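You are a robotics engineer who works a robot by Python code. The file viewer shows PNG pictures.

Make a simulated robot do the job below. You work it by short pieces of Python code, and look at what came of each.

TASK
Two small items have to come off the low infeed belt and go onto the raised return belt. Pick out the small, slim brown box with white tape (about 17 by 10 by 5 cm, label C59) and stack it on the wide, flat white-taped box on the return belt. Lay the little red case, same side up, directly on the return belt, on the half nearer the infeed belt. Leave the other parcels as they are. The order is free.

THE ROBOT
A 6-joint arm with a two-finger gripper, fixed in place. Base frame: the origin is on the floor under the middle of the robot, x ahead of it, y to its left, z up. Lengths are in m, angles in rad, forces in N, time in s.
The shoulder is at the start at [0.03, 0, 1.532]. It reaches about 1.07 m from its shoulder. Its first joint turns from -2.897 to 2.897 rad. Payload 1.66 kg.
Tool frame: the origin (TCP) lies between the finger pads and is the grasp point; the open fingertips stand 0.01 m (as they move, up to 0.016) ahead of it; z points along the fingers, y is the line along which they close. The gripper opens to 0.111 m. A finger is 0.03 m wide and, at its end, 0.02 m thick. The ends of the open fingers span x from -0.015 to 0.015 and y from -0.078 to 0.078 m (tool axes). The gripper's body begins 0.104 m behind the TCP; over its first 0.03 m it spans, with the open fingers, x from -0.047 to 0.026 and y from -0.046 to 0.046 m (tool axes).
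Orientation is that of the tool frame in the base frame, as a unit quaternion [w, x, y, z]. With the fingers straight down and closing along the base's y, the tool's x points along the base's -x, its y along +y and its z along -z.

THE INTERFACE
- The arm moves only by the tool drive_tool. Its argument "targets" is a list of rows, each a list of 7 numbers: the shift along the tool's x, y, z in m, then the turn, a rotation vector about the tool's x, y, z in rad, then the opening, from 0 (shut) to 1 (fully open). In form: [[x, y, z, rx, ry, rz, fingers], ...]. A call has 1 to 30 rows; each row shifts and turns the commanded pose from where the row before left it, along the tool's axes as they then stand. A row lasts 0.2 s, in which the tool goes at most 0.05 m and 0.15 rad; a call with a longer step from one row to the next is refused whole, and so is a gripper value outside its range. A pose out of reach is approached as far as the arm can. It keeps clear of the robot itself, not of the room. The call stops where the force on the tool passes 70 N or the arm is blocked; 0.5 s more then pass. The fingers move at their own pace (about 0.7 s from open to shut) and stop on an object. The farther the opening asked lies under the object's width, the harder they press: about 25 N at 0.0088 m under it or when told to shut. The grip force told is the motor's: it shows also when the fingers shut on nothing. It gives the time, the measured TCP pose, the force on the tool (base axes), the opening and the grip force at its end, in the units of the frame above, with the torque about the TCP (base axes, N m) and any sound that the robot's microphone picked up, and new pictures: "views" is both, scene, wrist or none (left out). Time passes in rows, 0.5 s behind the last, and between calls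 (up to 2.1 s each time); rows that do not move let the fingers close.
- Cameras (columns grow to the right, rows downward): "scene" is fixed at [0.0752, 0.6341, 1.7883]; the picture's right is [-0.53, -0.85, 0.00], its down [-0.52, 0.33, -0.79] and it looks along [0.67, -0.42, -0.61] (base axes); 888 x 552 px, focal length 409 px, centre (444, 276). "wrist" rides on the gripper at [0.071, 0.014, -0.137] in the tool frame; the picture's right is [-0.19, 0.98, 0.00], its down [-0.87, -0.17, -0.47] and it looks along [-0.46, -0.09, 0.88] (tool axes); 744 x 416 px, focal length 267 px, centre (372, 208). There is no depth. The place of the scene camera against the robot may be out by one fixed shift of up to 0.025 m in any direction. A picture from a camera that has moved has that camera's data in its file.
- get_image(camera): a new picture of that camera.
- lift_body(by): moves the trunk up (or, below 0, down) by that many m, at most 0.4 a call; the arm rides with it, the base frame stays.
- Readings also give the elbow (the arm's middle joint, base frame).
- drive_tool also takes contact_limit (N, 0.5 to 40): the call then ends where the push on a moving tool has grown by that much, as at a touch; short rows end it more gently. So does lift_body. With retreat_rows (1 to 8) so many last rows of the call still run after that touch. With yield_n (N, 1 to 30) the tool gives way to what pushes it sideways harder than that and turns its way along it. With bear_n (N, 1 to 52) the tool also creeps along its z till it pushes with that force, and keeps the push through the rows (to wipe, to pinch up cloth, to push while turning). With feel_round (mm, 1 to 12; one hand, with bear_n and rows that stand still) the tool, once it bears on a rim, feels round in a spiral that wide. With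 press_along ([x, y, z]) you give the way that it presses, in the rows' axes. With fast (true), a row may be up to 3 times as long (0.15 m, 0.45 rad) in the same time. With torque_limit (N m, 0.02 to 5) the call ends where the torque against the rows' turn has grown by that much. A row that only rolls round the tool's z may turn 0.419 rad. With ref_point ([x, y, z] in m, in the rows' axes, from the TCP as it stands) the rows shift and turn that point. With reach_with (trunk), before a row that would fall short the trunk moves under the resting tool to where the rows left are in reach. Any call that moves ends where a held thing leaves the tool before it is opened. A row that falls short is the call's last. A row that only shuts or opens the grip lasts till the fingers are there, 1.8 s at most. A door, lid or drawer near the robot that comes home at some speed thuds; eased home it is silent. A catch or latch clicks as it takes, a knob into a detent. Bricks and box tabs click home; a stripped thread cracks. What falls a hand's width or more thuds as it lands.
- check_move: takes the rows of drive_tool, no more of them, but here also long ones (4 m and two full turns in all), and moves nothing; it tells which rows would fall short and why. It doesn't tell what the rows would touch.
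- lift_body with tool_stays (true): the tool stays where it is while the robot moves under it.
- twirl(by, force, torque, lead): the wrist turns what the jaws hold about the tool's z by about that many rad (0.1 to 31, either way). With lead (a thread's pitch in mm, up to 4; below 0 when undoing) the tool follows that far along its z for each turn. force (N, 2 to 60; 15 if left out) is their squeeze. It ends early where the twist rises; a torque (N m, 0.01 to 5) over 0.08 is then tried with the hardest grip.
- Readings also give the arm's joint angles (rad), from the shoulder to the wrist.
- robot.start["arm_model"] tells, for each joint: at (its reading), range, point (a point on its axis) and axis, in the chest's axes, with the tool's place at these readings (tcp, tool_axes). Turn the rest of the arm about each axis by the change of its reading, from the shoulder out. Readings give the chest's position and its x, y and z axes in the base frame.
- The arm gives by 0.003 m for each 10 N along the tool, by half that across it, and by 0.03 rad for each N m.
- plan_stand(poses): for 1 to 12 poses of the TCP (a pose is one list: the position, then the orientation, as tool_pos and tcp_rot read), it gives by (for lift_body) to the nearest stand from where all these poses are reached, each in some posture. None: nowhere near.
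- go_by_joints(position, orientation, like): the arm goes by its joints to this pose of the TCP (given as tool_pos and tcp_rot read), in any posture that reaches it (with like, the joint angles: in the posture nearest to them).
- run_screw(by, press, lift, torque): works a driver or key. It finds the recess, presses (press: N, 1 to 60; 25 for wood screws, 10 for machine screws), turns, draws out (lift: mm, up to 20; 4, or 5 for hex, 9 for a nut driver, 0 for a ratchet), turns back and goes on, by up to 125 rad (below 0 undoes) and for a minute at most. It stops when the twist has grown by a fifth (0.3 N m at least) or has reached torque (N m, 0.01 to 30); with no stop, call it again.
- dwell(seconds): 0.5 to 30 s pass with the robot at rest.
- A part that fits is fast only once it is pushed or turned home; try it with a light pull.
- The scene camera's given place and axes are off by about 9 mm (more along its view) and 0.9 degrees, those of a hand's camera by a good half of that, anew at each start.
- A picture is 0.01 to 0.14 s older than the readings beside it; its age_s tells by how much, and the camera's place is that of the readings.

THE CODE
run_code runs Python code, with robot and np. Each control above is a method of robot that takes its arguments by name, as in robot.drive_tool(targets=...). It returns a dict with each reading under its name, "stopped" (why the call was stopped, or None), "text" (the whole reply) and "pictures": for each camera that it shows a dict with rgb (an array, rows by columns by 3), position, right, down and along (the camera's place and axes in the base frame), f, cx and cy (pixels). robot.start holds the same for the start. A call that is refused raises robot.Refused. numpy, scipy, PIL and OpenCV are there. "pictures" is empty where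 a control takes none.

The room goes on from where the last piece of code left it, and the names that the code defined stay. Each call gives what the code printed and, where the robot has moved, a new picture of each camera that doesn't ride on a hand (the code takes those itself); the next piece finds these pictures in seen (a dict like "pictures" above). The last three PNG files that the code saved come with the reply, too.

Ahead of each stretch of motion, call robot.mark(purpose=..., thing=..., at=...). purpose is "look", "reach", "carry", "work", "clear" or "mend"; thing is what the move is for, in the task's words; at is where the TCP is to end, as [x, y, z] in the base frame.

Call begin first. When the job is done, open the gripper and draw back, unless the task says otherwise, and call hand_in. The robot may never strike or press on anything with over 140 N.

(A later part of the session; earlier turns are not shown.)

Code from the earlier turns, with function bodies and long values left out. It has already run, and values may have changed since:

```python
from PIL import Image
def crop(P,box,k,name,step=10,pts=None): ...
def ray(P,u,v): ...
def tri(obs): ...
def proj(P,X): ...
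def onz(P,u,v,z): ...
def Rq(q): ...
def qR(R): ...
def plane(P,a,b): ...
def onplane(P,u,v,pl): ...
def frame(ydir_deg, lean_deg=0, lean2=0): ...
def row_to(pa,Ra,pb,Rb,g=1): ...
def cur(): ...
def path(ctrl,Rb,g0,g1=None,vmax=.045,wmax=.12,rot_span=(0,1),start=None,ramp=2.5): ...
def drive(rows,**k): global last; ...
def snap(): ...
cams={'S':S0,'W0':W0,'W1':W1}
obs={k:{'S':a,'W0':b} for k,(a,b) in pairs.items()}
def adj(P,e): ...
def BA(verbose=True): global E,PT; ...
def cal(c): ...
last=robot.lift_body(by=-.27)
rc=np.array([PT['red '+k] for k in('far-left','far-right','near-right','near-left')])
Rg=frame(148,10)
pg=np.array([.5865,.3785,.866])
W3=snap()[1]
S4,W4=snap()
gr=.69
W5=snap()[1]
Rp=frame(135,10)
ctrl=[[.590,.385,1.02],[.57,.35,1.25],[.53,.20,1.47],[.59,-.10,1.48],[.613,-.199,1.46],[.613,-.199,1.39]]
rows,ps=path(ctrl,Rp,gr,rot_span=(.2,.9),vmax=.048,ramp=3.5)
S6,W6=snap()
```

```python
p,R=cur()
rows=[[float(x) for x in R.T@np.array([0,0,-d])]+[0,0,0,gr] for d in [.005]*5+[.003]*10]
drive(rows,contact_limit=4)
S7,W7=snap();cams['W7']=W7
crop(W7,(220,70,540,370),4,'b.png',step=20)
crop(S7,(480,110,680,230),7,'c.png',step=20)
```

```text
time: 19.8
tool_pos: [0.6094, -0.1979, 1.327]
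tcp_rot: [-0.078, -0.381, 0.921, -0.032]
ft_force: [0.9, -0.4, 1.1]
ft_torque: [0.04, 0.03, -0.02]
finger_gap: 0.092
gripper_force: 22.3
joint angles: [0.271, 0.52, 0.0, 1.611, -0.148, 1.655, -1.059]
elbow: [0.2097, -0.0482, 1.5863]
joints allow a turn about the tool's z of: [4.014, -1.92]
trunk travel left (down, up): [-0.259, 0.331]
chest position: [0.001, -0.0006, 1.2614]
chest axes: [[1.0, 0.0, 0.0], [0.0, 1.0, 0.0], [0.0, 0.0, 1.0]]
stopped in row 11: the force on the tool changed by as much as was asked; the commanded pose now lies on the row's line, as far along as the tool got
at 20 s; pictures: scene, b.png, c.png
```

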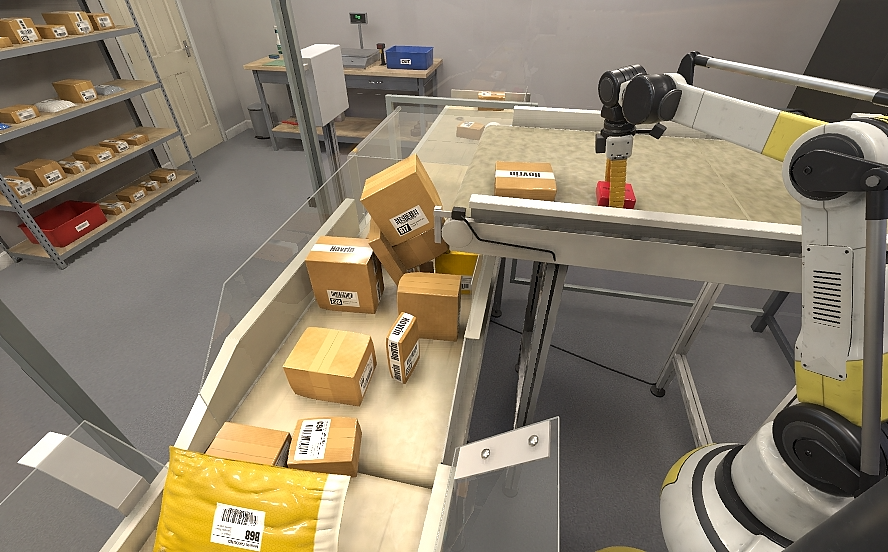

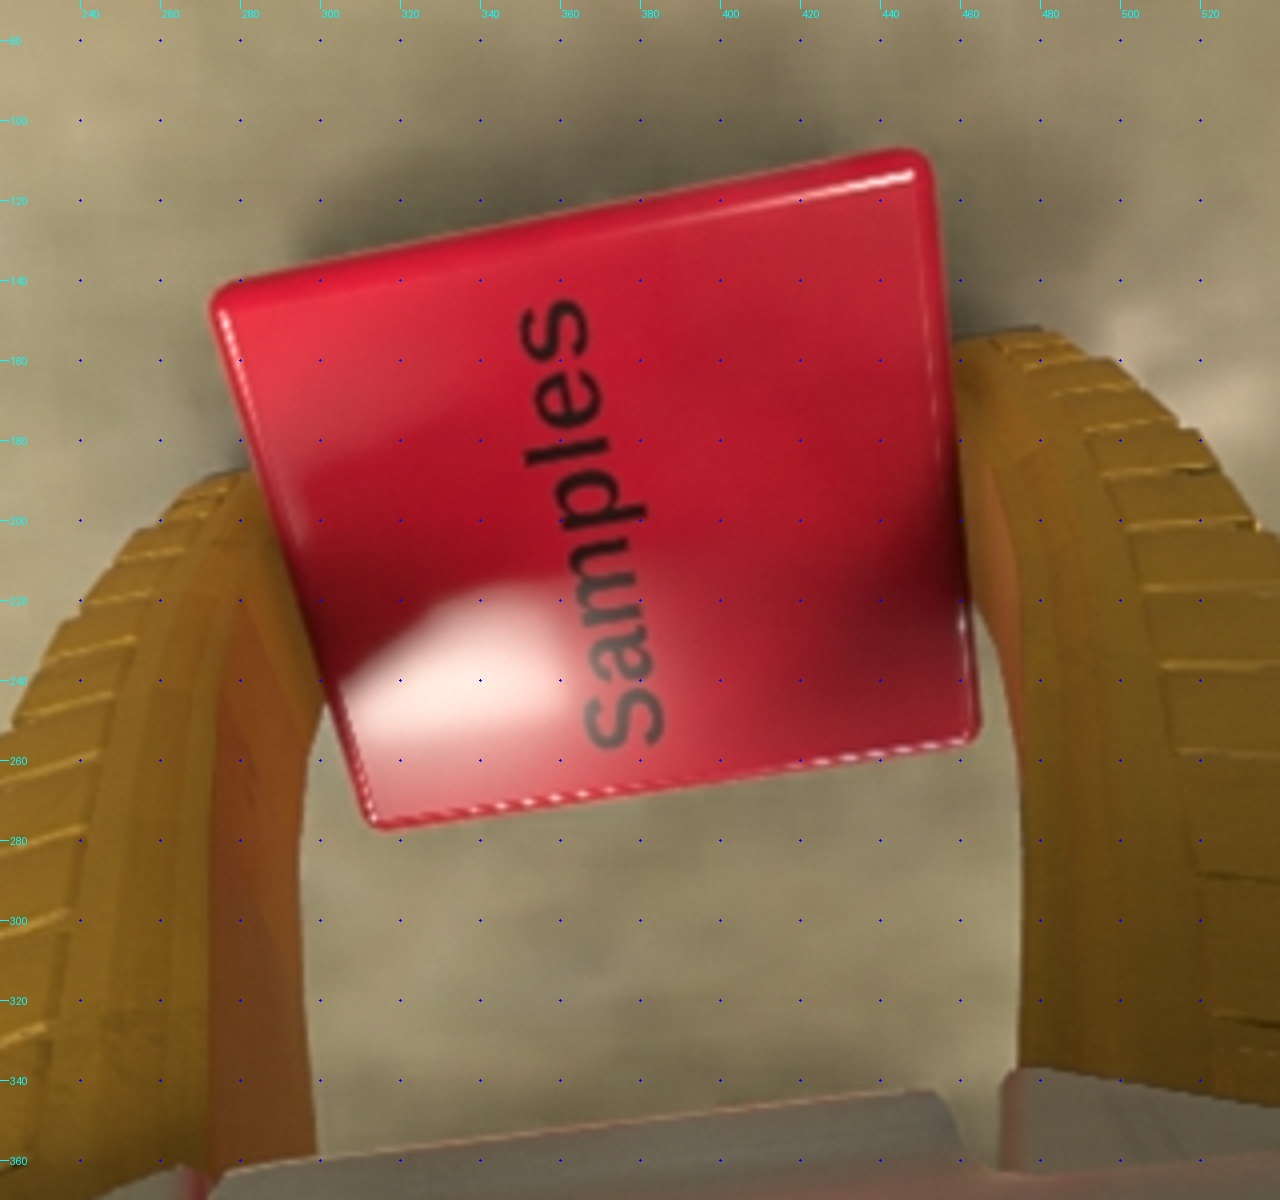

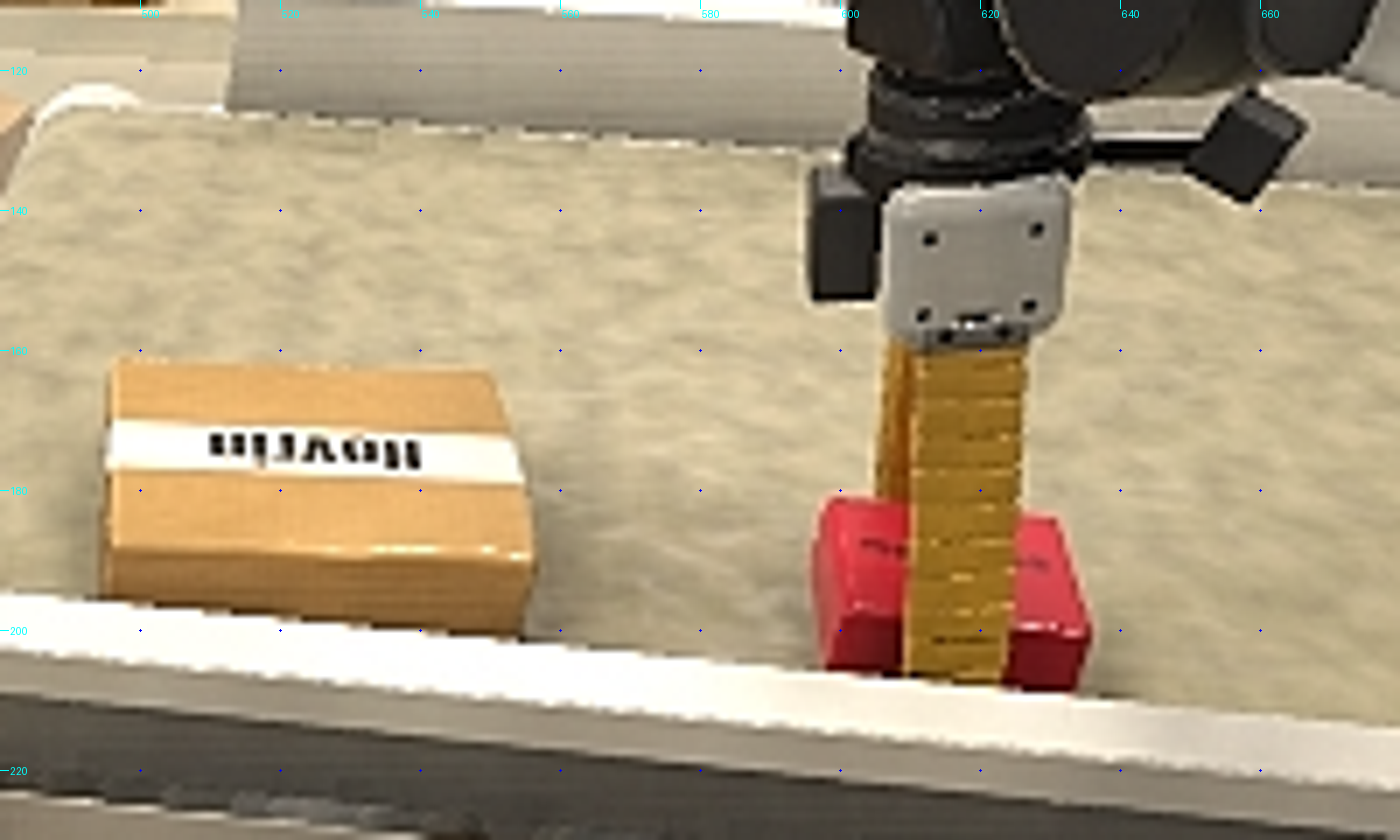

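```python
print('bracket',tri([(cal('S'),438,207.5),(cal('W0'),455,272)]))
sc_=np.array([PT['slim top '+k] for k in('far-left','far-right','near-right','near-left')]).mean(0);print(sc_)
Rs_=frame(37.4,-30);pgs=np.array([sc_[0],sc_[1],.974])
pre=pgs+np.array([-.607*.04,.794*.04,.115])
p,R=cur()
up=np.array([.600,-.180,1.44])
rowsA,psA=path([p+[.004,.004,.07],up],frame(135,5),1,rot_span=(.35,1),ramp=2)
ctrlB=[[.57,-.05,1.485],[.55,.22,1.48],[.64,.39,1.32],[.735,.372,1.16],pre]
rowsB,psB=path(ctrlB,Rs_,1,.78,start=(up,frame(135,5)),rot_span=(0,.88),vmax=.048,wmax=.14)
print(len(rowsA),len(rowsB));print(psB)
fin=row_to(pre,Rs_,pgs,Rs_,.78)
ck=robot.check_move(targets=rowsA+rowsB+[[float(x) for x in fin]])['text'];print(ck)
if ck.startswith('every'):
    robot.mark(purpose='clear',thing='little red case',at=list(up))
    drive([[0,0,0,0,0,0,1]]+rowsA)
    S8,W8=snap();cams['W8']=W8
    crop(W8,(0,0,744,416),2,'w8.png',step=50,pts=[proj(cal('W8'),PT[k]) for k in PT if k.startswith('flat')])
    robot.mark(purpose='reach',thing='small, slim brown box with white tape (C59)',at=list(pgs))
    rowsB,psB=path(ctrlB,Rs_,1,.78,rot_span=(0,.88),vmax=.048,wmax=.14)
    drive(rowsB)
    S9,W9=snap();cams['W9']=W9
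    crop(W9,(0,0,744,416),2,'w9.png',step=50,pts=[proj(cal('W9'),PT[k]) for k in PT if k.startswith('slim') or k.startswith('big')])
```

```text
bracket (array([0.7818, 0.1978, 1.3284]), [np.float64(1.59600145038822e-05), np.float64(1.5960014504418625e-05)])
[0.7755 0.3184 1.013 ]
4 21
[[ 0.597  -0.1669  1.4444]
 [ 0.5905 -0.1361  1.4538]
 [ 0.582  -0.0914  1.465 ]
 [ 0.5746 -0.0458  1.4736]
 [ 0.5683  0.0004  1.4794]
 [ 0.5632  0.0469  1.4823]
 [ 0.5594  0.0937  1.4823]
 [ 0.5582  0.1404  1.4779]
 [ 0.5609  0.1861  1.4678]
 [ 0.5679  0.2295  1.4514]
 [ 0.5792  0.2691  1.4289]
 [ 0.5943  0.3038  1.4012]
 [ 0.6121  0.3338  1.3698]
 [ 0.6319  0.3585  1.3351]
 [ 0.6538  0.3754  1.2973]
 [ 0.6773  0.3818  1.2573]
 [ 0.7007  0.3781  1.2168]
 [ 0.7215  0.3713  1.1753]
 [ 0.7386  0.3621  1.1326]
 [ 0.748   0.3541  1.1021]
 [ 0.7512  0.3502  1.089 ]]
every row is in reach
time: 21.6
tool_pos: [0.5975, -0.1797, 1.4421]
tcp_rot: [-0.042, -0.382, 0.923, -0.018]
ft_force: [0.5, 0.4, -0.6]
ft_torque: [0.02, 0.01, 0.01]
finger_gap: 0.1108
gripper_force: 0.1
joint angles: [0.272, 0.48, 0.0, 1.286, -0.082, 1.614, -1.058]
elbow: [0.1965, -0.0458, 1.5948]
joints allow a turn about the tool's z of: [4.014, -1.92]
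trunk travel left (down, up): [-0.259, 0.331]
chest position: [0.0012, -0.0006, 1.2614]
chest axes: [[1.0, 0.0, -0.0002], [0.0, 1.0, 0.0], [0.0002, 0.0, 1.0]]
time: 26.3
tool_pos: [0.7512, 0.3468, 1.0853]
tcp_rot: [0.231, 0.43, 0.865, -0.117]
ft_force: [-0.1, -0.4, 0.2]
ft_torque: [-0.02, -0.02, 0.01]
finger_gap: 0.0884
gripper_force: 0.7
joint angles: [-0.604, 1.222, 0.0, 1.829, -0.524, 1.552, 1.531]
elbow: [0.3216, 0.1987, 1.391]
joints allow a turn about the tool's z of: [1.396, -4.538]
trunk travel left (down, up): [-0.259, 0.331]
chest position: [0.0008, -0.0007, 1.2614]
chest axes: [[1.0, 0.0, 0.0002], [0.0, 1.0, 0.0001], [-0.0002, -0.0001, 1.0]]
at 26 s; pictures: scene, w8.png, w9.png
```

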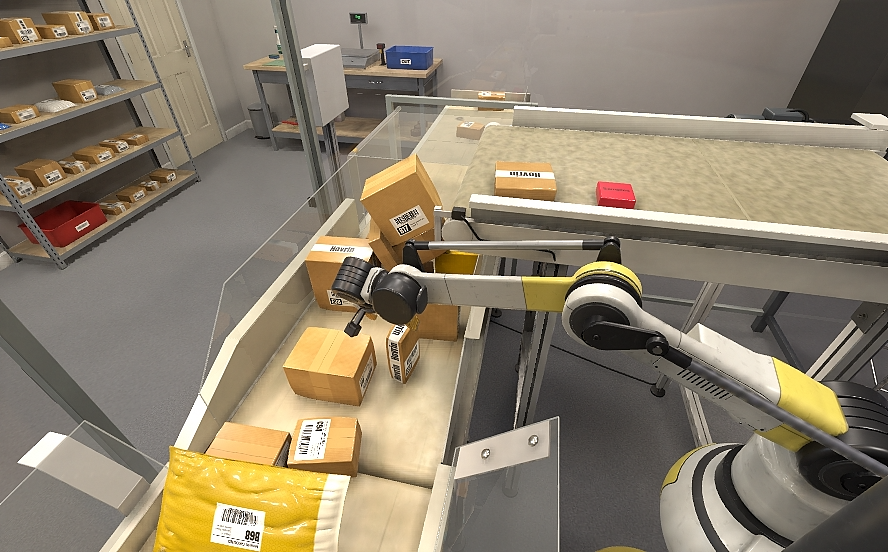

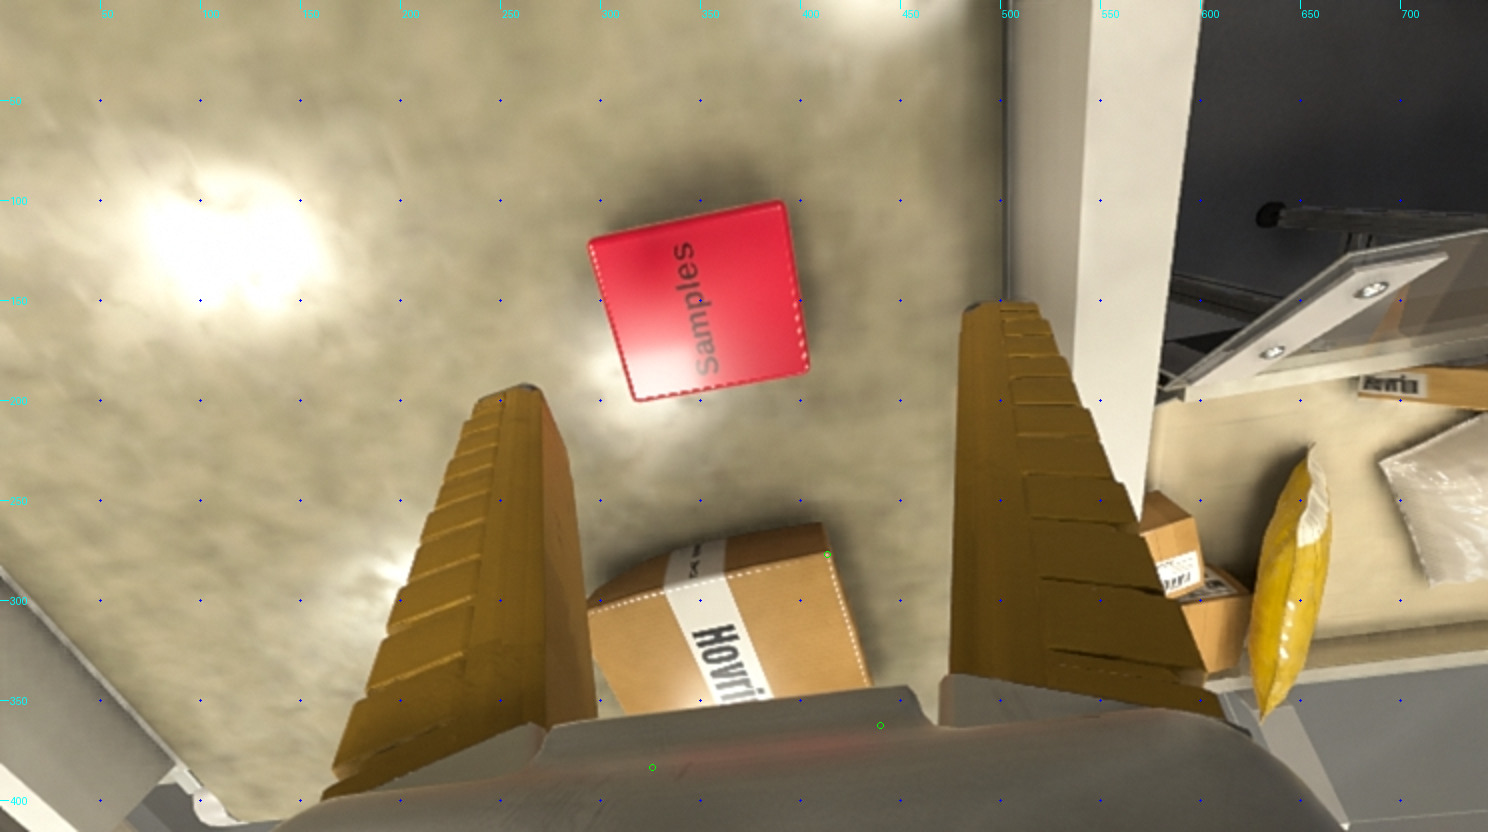

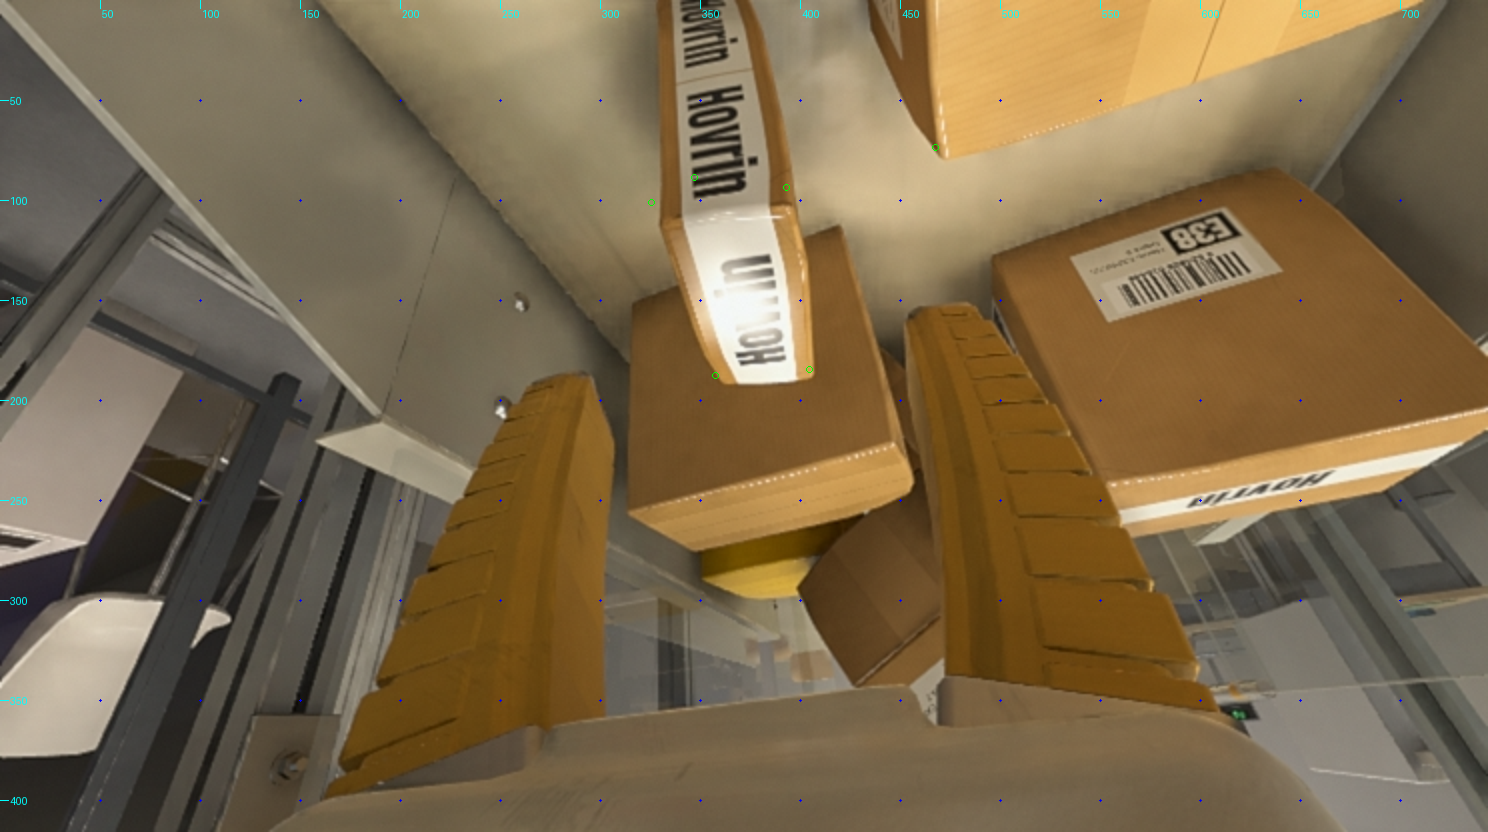

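```python
crop(W9,(315,85,425,205),10,'a.png')
obs['red far-right']['W3']=(291.5,133.5);obs['red near-right']['W3']=(442,104);obs['red near-left']['W3']=(454,230.5);obs['red far-left']['W3']=(323,250.5)
obs['red far-right']['W4']=(268.5,142.5);obs['red near-right']['W4']=(448.5,108);obs['red near-left']['W4']=(462,255);obs['red far-left']['W4']=(309,277)
obs['flat near-right']['W8']=(415,275.5)
for k,v in {'slim top far-left':(407.5,188),'slim top far-right':(360,191.5),'slim top near-right':(331,110),'slim top near-left':(398,102),'big top far-right':(470,79)}.items(): obs[k]['W9']=v
BA()
sc4=np.array([PT['slim top '+k] for k in('far-left','far-right','near-right','near-left')]);print(sc4.mean(0),[ (np.linalg.norm(sc4[i]-sc4[i-1]).round(4),np.degrees(np.arctan2(*(sc4[i]-sc4[i-1])[1::-1])).round(1)) for i in range(4)])
```

```text
scene err [-0.0023  0.0036 -0.0017 -0.0035  0.0092  0.0069] wrist err [-0.0013  0.0023  0.0008 -0.0109 -0.0047  0.0032]
red far-left [0.6471 0.3862 0.876 ] {'S': 0.3, 'W0': 0.1, 'W1': 0.1, 'W2': 0.7, 'W3': 0.6, 'W4': 1.1}
red far-right [0.6039 0.3188 0.8764] {'S': 0.3, 'W0': 1.0, 'W1': 0.3, 'W2': 0.6, 'W3': 1.1, 'W4': 0.9}
red near-right [0.529  0.3664 0.8828] {'S': 0.2, 'W0': 0.7, 'W1': 0.5, 'W2': 0.7, 'W3': 1.1, 'W4': 0.9}
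red near-left [0.57   0.4319 0.881 ] {'S': 0.4, 'W0': 0.2, 'W1': 0.6, 'W2': 0.7, 'W3': 0.6, 'W4': 0.9}
slim top far-left [0.8273 0.287  1.0182] {'S': 0.3, 'W0': 0.5, 'W1': 0.2, 'W9': 0.1}
slim top far-right [0.7865 0.2634 1.0168] {'S': 0.7, 'W0': 0.5, 'W1': 0.2, 'W2': 0.2, 'W9': 0.3}
slim top near-right [0.7263 0.3441 1.0175] {'S': 0.2, 'W0': 0.7, 'W1': 0.7, 'W9': 0.2}
slim bot near-right [0.7259 0.3436 0.8519] {'S': 0.1, 'W0': 0.4, 'W1': 0.5, 'W2': 0.2}
slim bot far-right [0.7829 0.2622 0.8586] {'S': 0.2, 'W0': 0.2, 'W1': 0.1, 'W2': 0.2}
flat near-left [0.7689 0.0388 1.3437] {'S': 0.0, 'W0': 0.0}
flat near-right [ 0.6769 -0.0733  1.3472] {'S': 0.4, 'W0': 0.8, 'W8': 0.4}
flat far-left [ 0.8929 -0.0623  1.3448] {'S': 0.6, 'W0': 0.4}
rail end inner [0.7388 0.1354 1.3654] {'S': 0.1, 'W0': 0.1}
rail end outer [0.7114 0.1601 1.3685] {'S': 0.5, 'W0': 0.4}
screw [0.3771 0.3437 1.021 ] {'S': 0.3, 'W0': 0.3}
rail2 in [0.6472 0.2044 1.0264] {'S': 0.5, 'W0': 1.3, 'W1': 0.8}
rail2 out [0.6177 0.1801 1.0347] {'S': 0.2, 'W0': 0.5, 'W1': 0.1}
panel corner [0.4572 0.3579 0.9343] {'S': 0.1, 'W0': 1.0, 'W1': 0.5, 'W2': 0.3}
slim top near-left [0.7653 0.3679 1.0176] {'S': 0.8, 'W1': 0.2, 'W9': 0.2}
big bot near-right [0.7282 0.4784 0.853 ] {'S': 0.1, 'W1': 0.2, 'W2': 0.1}
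big top near-right [0.7268 0.4791 0.9733] {'S': 0.3, 'W1': 0.7, 'W2': 0.3}
big top far-right [0.8363 0.3834 0.9685] {'S': 0.2, 'W1': 0.0, 'W9': 0.1}
wall near end [0.4554 0.3983 0.9207] {'W1': 0.7, 'W2': 0.0, 'W0': 1.0}
[0.7764 0.3156 1.0175] [(np.float64(0.1019), np.float64(-52.5)), (np.float64(0.0472), np.float64(-149.9)), (np.float64(0.1006), np.float64(126.7)), (np.float64(0.0457), np.float64(31.4))]
at 26 s; pictures: a.png
```

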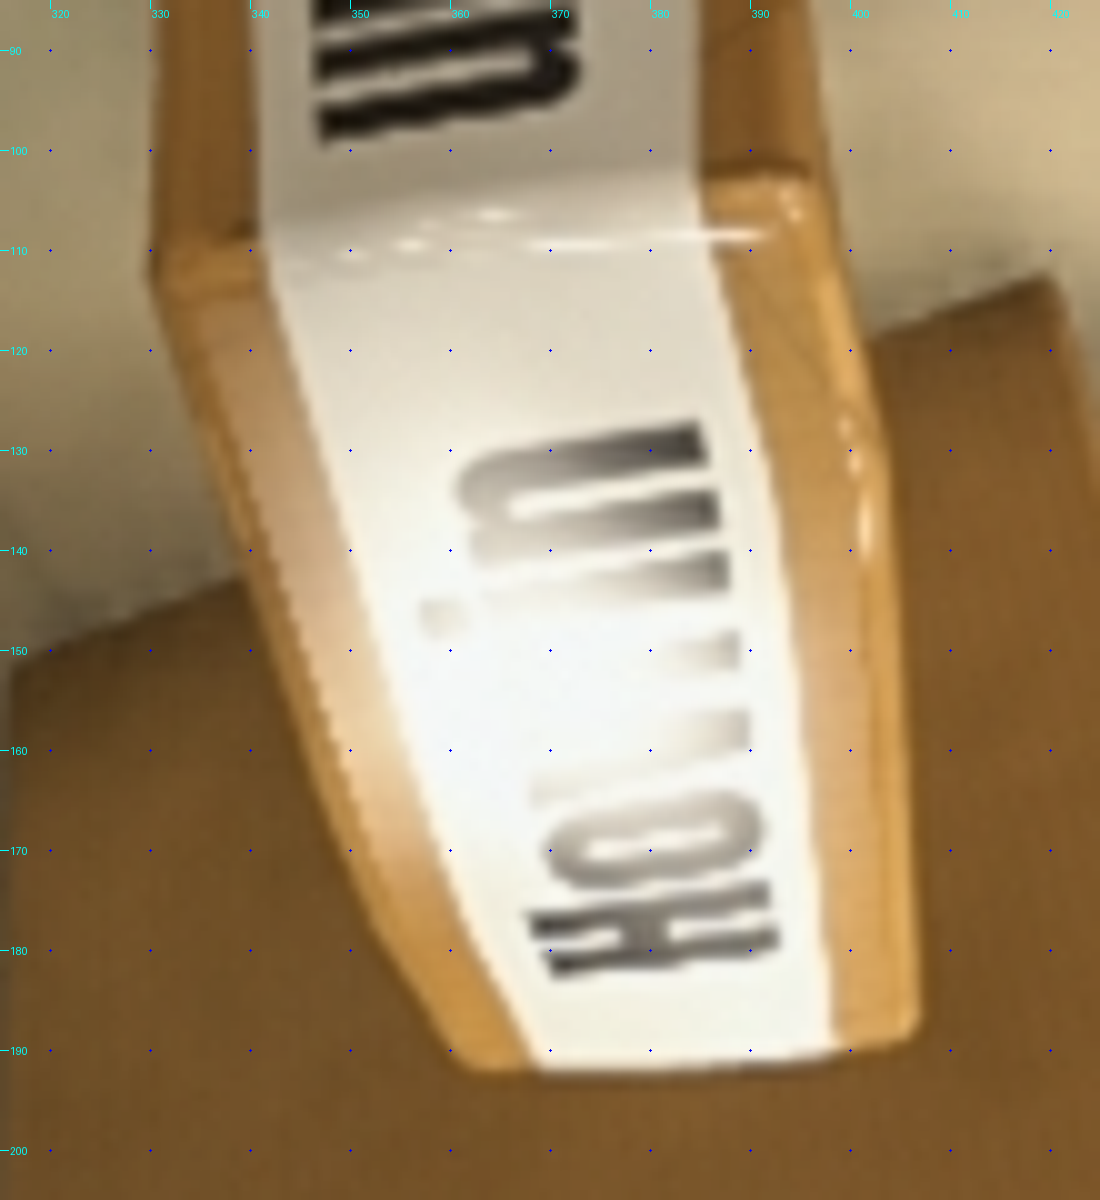

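```python
pgs=np.array([.7764,.3156,.975]);Rs_=frame(37.1,-30)
rows,ps=path([pgs+np.array([-.607*.02,.794*.02,.05]),pgs],Rs_,.78,vmax=.03)
ck=robot.check_move(targets=rows)['text'];print(len(rows),ck)
robot.mark(purpose='reach',thing='small, slim brown box with white tape (C59)',at=list(pgs))
drive(rows)
S10,W10=snap();cams['W10']=W10
crop(W10,(0,0,744,416),2,'w10.png',step=50,pts=[proj(cal('W10'),PT[k]) for k in PT if k.startswith('slim') or k.startswith('big')])
```

```text
6 every row is in reach
time: 27.9
tool_pos: [0.7807, 0.3174, 0.9752]
tcp_rot: [0.232, 0.429, 0.865, -0.112]
ft_force: [0.3, 0.0, 0.2]
ft_torque: [-0.02, 0.0, -0.01]
finger_gap: 0.0884
gripper_force: 0.2
joint angles: [-0.553, 1.426, 0.0, 1.937, -0.52, 1.52, 1.491]
elbow: [0.3434, 0.1941, 1.315]
joints allow a turn about the tool's z of: [1.396, -4.363]
trunk travel left (down, up): [-0.259, 0.331]
chest position: [0.0012, -0.0004, 1.2614]
chest axes: [[1.0, 0.0, -0.0002], [0.0, 1.0, -0.0001], [0.0002, 0.0001, 1.0]]
at 28 s; pictures: scene, w10.png
```

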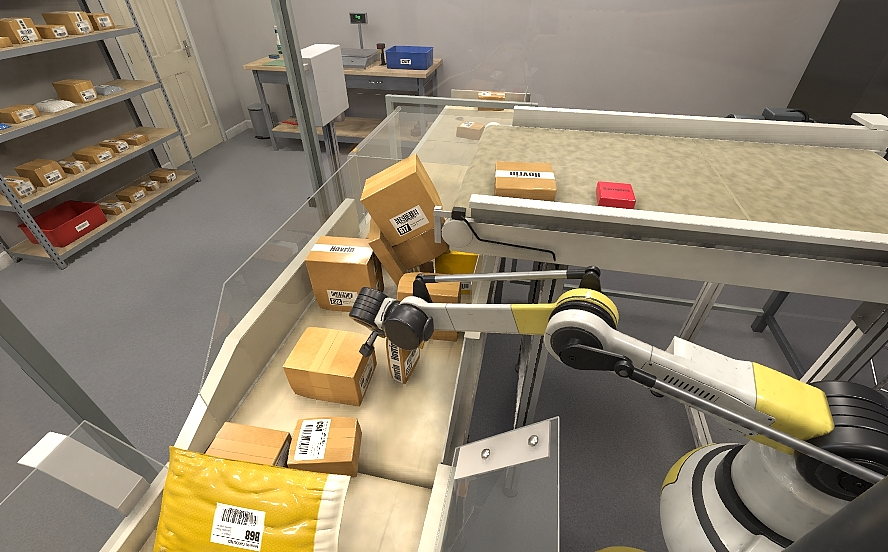

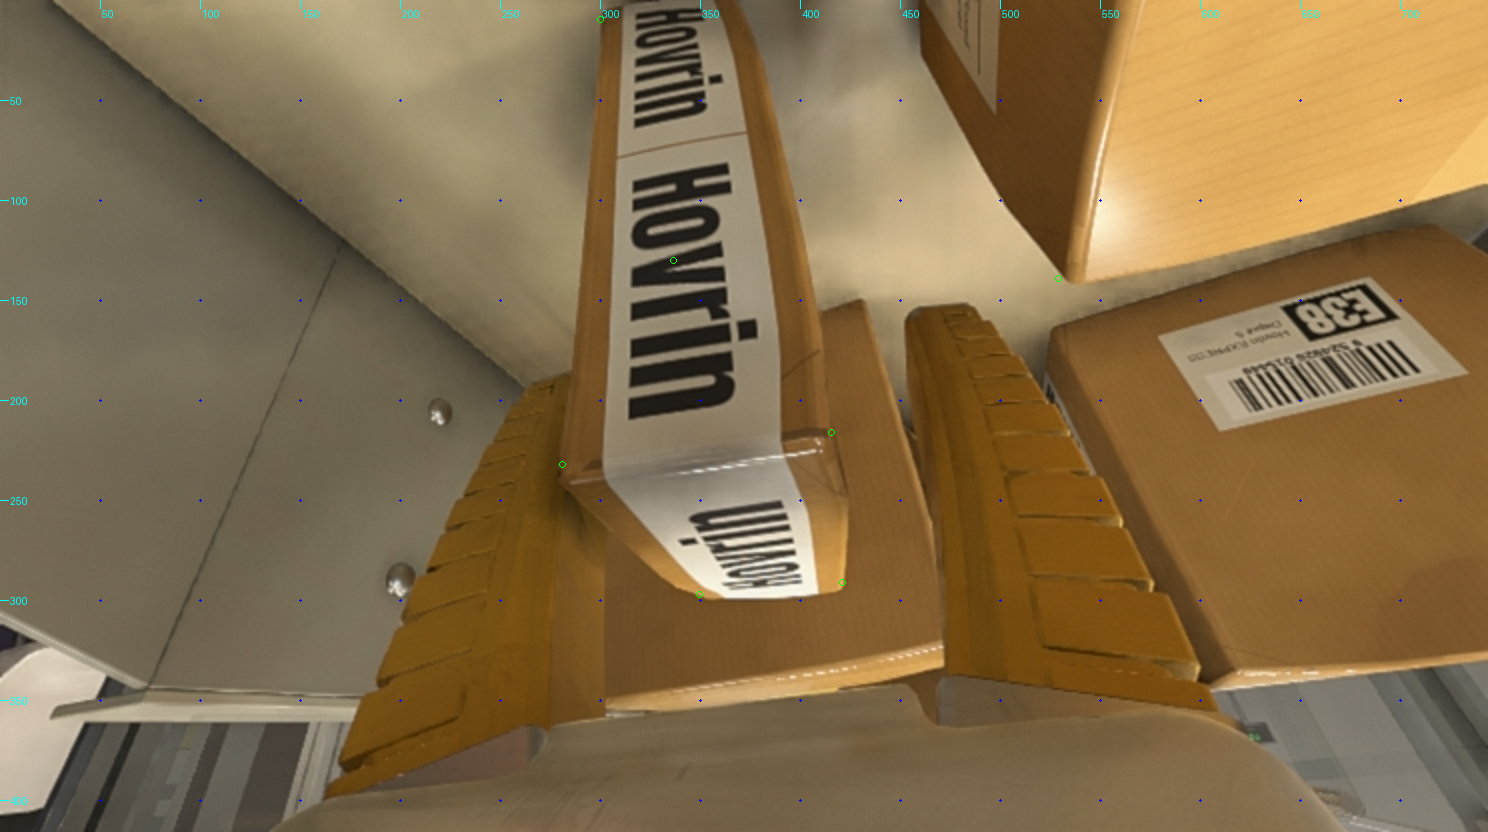

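```python
gs=.30
drive([[0,-.004,0,0,0,0,.62],[0,0,0,0,0,0,gs]])
S11,W11=snap();cams['W11']=W11;Lgs=last
crop(W11,(0,0,744,416),2,'w11.png',step=50,pts=[proj(cal('W11'),PT[k]) for k in PT if k.startswith('slim') or k.startswith('big')])
fc=(PT['flat near-right']+PT['flat far-left'])/2
print('flat centre',fc,'far-right',onz(cal('S'),550.5,163,1.346))
Rpl=frame(80,-30)
hov=np.array([fc[0]-.004,fc[1]+.002,1.492])
ctrlC=[[.772,.320,1.09],[.68,.37,1.26],[.60,.30,1.52],[.65,.08,1.565],[.76,-.045,1.535],hov]
rowsC,psC=path(ctrlC,Rpl,gs,rot_span=(.17,.8),vmax=.046,ramp=3.5);print(len(rowsC))
for q in psC:print(q,'t',round(((q[0]-.739)-(q[1]-.135))*.707,3),'s',round(-((q[0]-.739)+(q[1]-.135))*.707,3),'bottom',round(q[2]-.125,3))
print(robot.check_move(targets=rowsC[:30])['text'])
```

```text
time: 29.0
tool_pos: [0.7765, 0.3159, 0.9777]
tcp_rot: [0.232, 0.43, 0.866, -0.112]
ft_force: [-1.1, 1.1, 0.9]
ft_torque: [-0.05, -0.01, 0.01]
finger_gap: 0.0473
gripper_force: 26.1
joint angles: [-0.553, 1.398, 0.0, 1.965, -0.52, 1.518, 1.491]
elbow: [0.3427, 0.1985, 1.3255]
joints allow a turn about the tool's z of: [1.396, -4.363]
trunk travel left (down, up): [-0.259, 0.331]
chest position: [0.0008, -0.0006, 1.2614]
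chest axes: [[1.0, 0.0, 0.0002], [0.0, 1.0, 0.0], [-0.0002, 0.0, 1.0]]
flat centre [ 0.7849 -0.0678  1.346 ] far-right [ 0.8031 -0.1762  1.346 ]
25
[0.776  0.3163 0.9885] t -0.102 s -0.154 bottom 0.864
[0.7741 0.3177 1.0121] t -0.104 s -0.154 bottom 0.887
[0.7691 0.3208 1.0481] t -0.11 s -0.153 bottom 0.923
[0.7594 0.3265 1.0913] t -0.121 s -0.15 bottom 0.966
[0.7455 0.3343 1.1331] t -0.136 s -0.146 bottom 1.008
[0.7272 0.3443 1.1727] t -0.156 s -0.14 bottom 1.048
[0.7073 0.3527 1.2118] t -0.176 s -0.132 bottom 1.087
[0.6891 0.3554 1.2526] t -0.191 s -0.121 bottom 1.128
[0.6726 0.3533 1.2941] t -0.201 s -0.107 bottom 1.169
[0.6576 0.3473 1.3359] t -0.208 s -0.093 bottom 1.211
[0.6439 0.3383 1.3775] t -0.211 s -0.076 bottom 1.252
[0.6316 0.3259 1.4187] t -0.211 s -0.059 bottom 1.294
[0.6219 0.3074 1.4581] t -0.205 s -0.039 bottom 1.333
[0.6162 0.2808 1.4936] t -0.19 s -0.016 bottom 1.369
[0.6161 0.2459 1.5213] t -0.165 s 0.008 bottom 1.396
[0.6218 0.2053 1.5388] t -0.133 s 0.033 bottom 1.414
[0.6319 0.1626 1.5476] t -0.095 s 0.056 bottom 1.423
[0.6456 0.1204 1.5535] t -0.056 s 0.076 bottom 1.428
[0.6635 0.0795 1.556 ] t -0.014 s 0.093 bottom 1.431
[0.6864 0.0412 1.5541] t 0.029 s 0.103 bottom 1.429
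[0.7143 0.007  1.5472] t 0.073 s 0.108 bottom 1.422
[ 0.7427 -0.0249  1.534 ] t 0.116 s 0.11 bottom 1.409
[ 0.7642 -0.0484  1.5165] t 0.147 s 0.112 bottom 1.391
[ 0.7762 -0.0611  1.5006] t 0.165 s 0.112 bottom 1.376
[ 0.7809 -0.0658  1.492 ] t 0.172 s 0.112 bottom 1.367
every row is in reach
at 29 s; pictures: scene, w11.png
```

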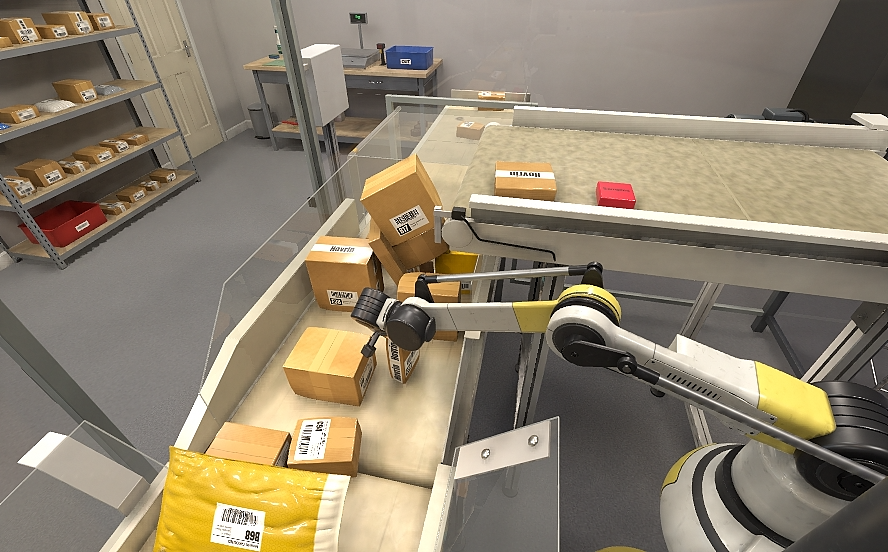

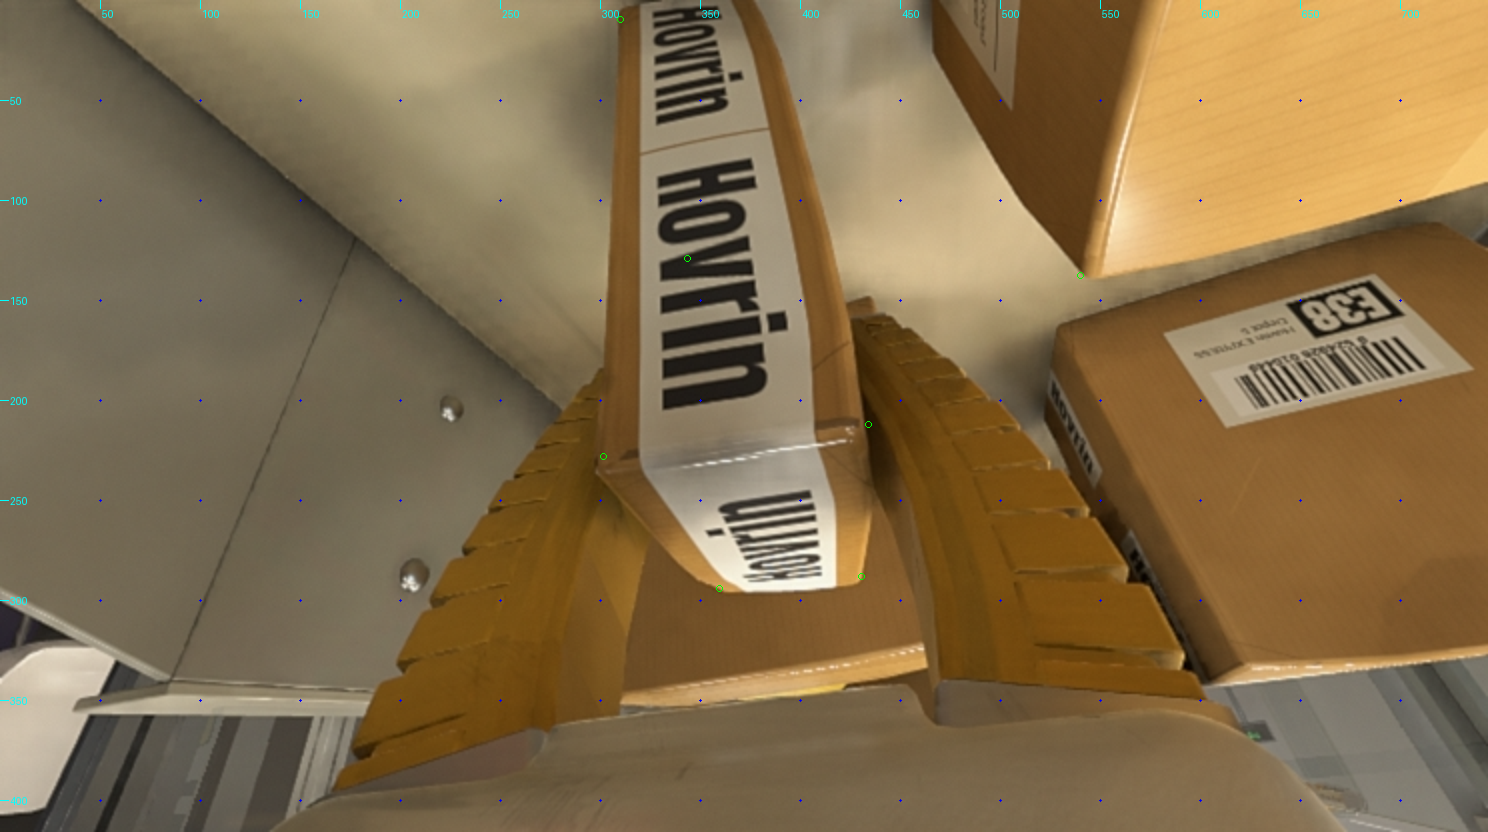

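```python
hov[2]=1.495;ctrlC[-1]=hov
rowsC,psC=path(ctrlC,Rpl,gs,rot_span=(.17,.8),vmax=.044,ramp=4);print(len(rowsC),robot.check_move(targets=rowsC)['text'])
robot.mark(purpose='carry',thing='small, slim brown box with white tape (C59)',at=[float(fc[0]),float(fc[1]),1.47])
drive(rowsC)
S12,W12=snap();cams['W12']=W12
fl=[PT['flat near-left'],PT['flat near-right'],PT['flat far-left'],onz(cal('S'),550.5,163,1.346)]
pG,RG=np.array(Lgs['tool_pos']),Rq(Lgs['tcp_rot'])
boxT=[RG.T@(X-pG) for X in list(sc4)+list(sc4-[0,0,.166])]
p,R=cur();boxW=[p+R@x for x in boxT];print(np.array(boxW))
crop(W12,(0,0,744,416),2,'w12.png',step=50,pts=[proj(cal('W12'),X) for X in fl+boxW])
crop(S12,(460,40,660,230),6,'c.png',step=20,pts=[proj(cal('S'),X) for X in fl+boxW])
```

```text
26 every row is in reach
time: 34.7
tool_pos: [0.7799, -0.0654, 1.4972]
tcp_rot: [0.259, 0.083, 0.962, -0.023]
ft_force: [-0.3, -0.1, -1.5]
ft_torque: [0.03, 0.01, 0.0]
finger_gap: 0.0473
gripper_force: 26.2
joint angles: [0.066, 0.607, 0.0, 1.141, -0.065, 1.047, 0.124]
elbow: [0.2455, -0.0144, 1.5701]
joints allow a turn about the tool's z of: [2.793, -3.142]
trunk travel left (down, up): [-0.259, 0.331]
chest position: [0.0011, -0.0006, 1.2614]
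chest axes: [[1.0, 0.0, -0.0001], [0.0, 1.0, -0.0001], [0.0001, 0.0001, 1.0]]
[[ 0.8366 -0.0517  1.5378]
 [ 0.8227 -0.0968  1.5367]
 [ 0.7238 -0.0786  1.5369]
 [ 0.7362 -0.0346  1.5367]
 [ 0.8373 -0.0529  1.3718]
 [ 0.8234 -0.0981  1.3707]
 [ 0.7244 -0.0798  1.3709]
 [ 0.7368 -0.0358  1.3707]]
at 35 s; pictures: scene, w12.png, c.png
```

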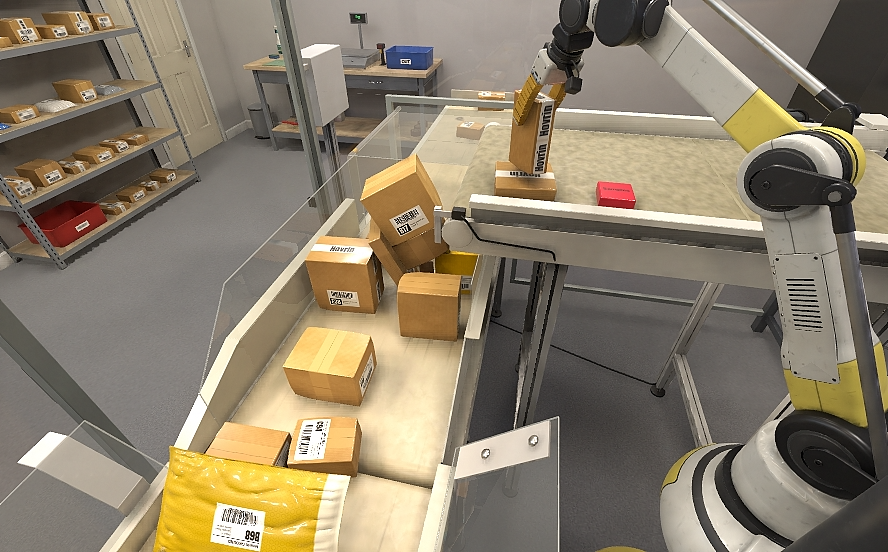

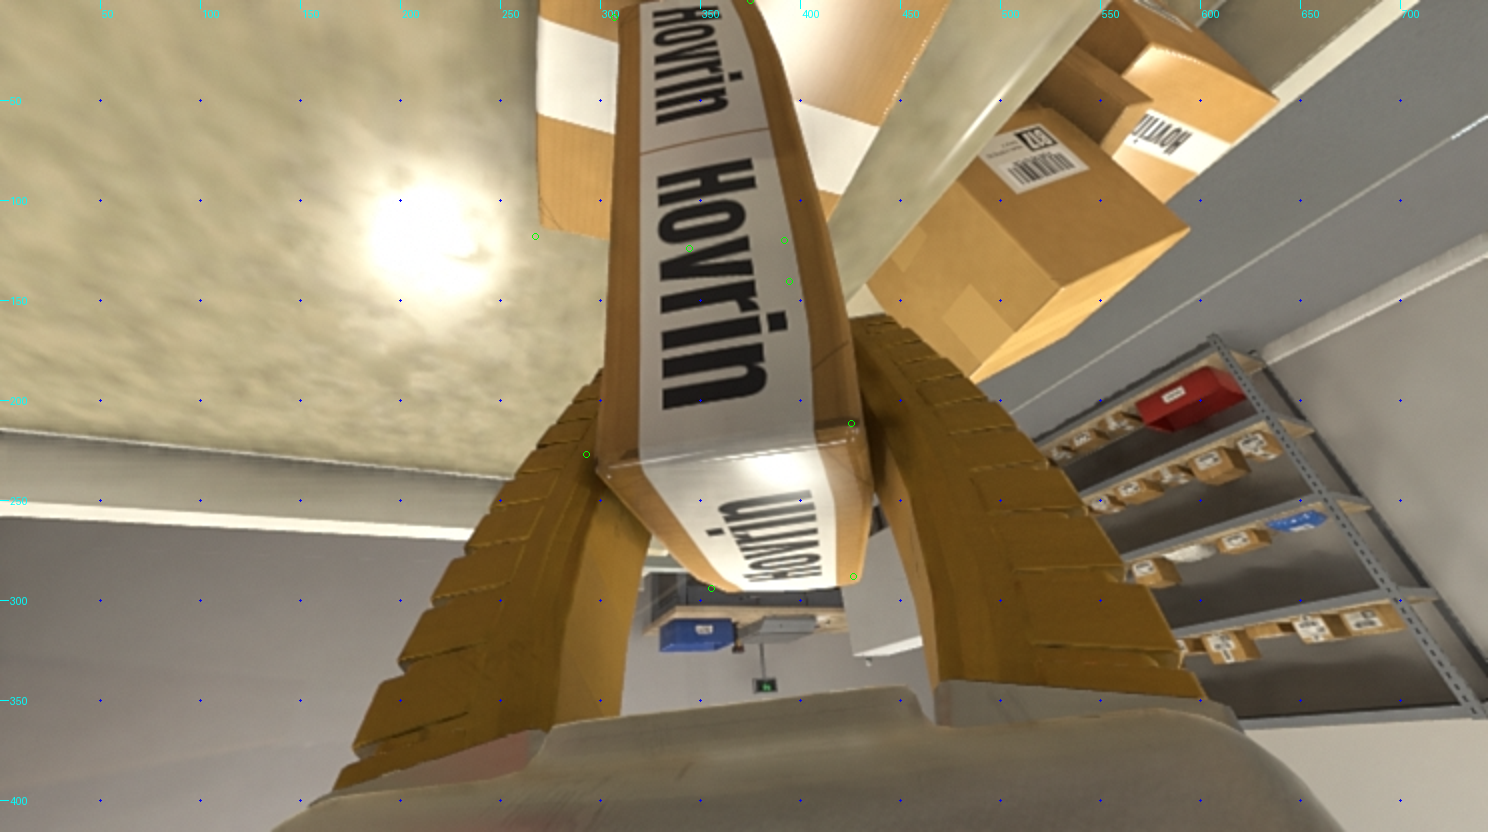

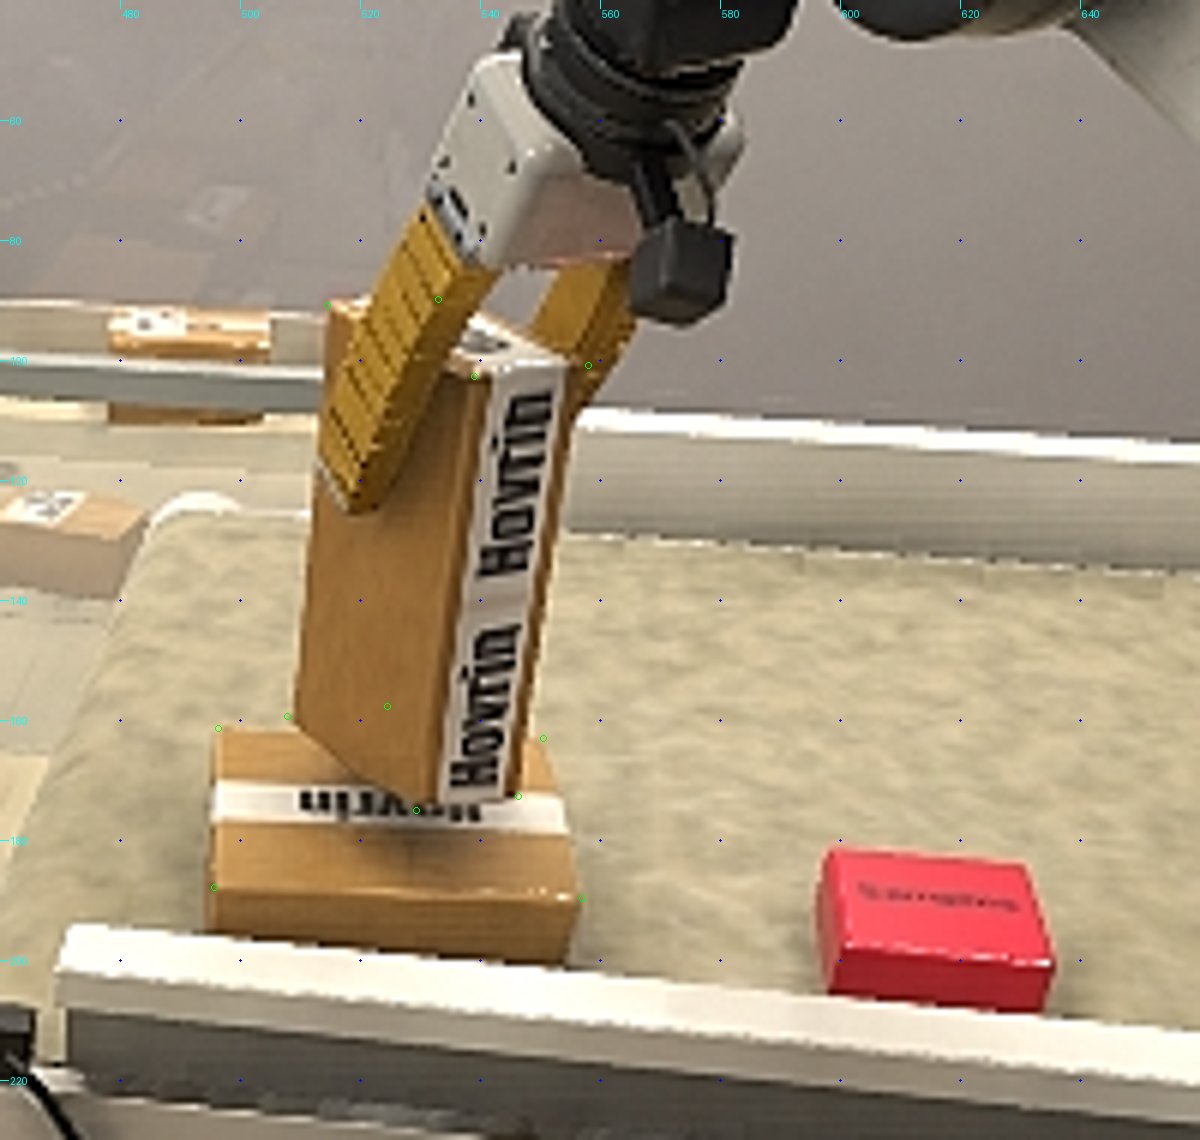

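```python
p,R=cur()
rows=[[float(x) for x in R.T@np.array([0,0,-d])]+[0,0,0,gs] for d in [.005]*3+[.0025]*11]
drive(rows,contact_limit=4)
S13,W13=snap();cams['W13']=W13
p,R=cur();boxW=[p+R@x for x in boxT];print(np.array(boxW))
crop(W13,(0,0,744,416),2,'w13.png',step=50)
crop(S13,(460,40,660,230),6,'c.png',step=20,pts=[proj(cal('S'),X) for X in fl+boxW])
back=p+np.array([-.11,.019,.115])
rowsD,psD=path([p-R[:,2]*.07,back],R,.85,vmax=.035);print(len(rowsD),robot.check_move(targets=rowsD)['text'])
```

```text
time: 36.5
tool_pos: [0.7798, -0.0641, 1.4755]
tcp_rot: [0.259, 0.083, 0.962, -0.023]
ft_force: [-0.1, 0.9, -2.3]
ft_torque: [-0.01, -0.02, 0.02]
finger_gap: 0.0473
gripper_force: 26.3
joint angles: [0.066, 0.571, 0.0, 1.23, -0.066, 1.049, 0.124]
elbow: [0.2313, -0.0139, 1.5737]
joints allow a turn about the tool's z of: [2.793, -3.142]
trunk travel left (down, up): [-0.259, 0.331]
chest position: [0.0009, -0.0007, 1.2614]
chest axes: [[1.0, 0.0, 0.0001], [0.0, 1.0, 0.0001], [-0.0001, -0.0001, 1.0]]
stopped in row 7: the force on the tool changed by as much as was asked; the commanded pose now lies on the row's line, as far along as the tool got
[[ 0.8365 -0.0504  1.5161]
 [ 0.8226 -0.0955  1.515 ]
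 [ 0.7237 -0.0773  1.5152]
 [ 0.7361 -0.0333  1.515 ]
 [ 0.8372 -0.0516  1.3501]
 [ 0.8233 -0.0968  1.349 ]
 [ 0.7243 -0.0785  1.3492]
 [ 0.7367 -0.0345  1.349 ]]
7 every row is in reach
at 36 s; pictures: scene, w13.png, c.png
```

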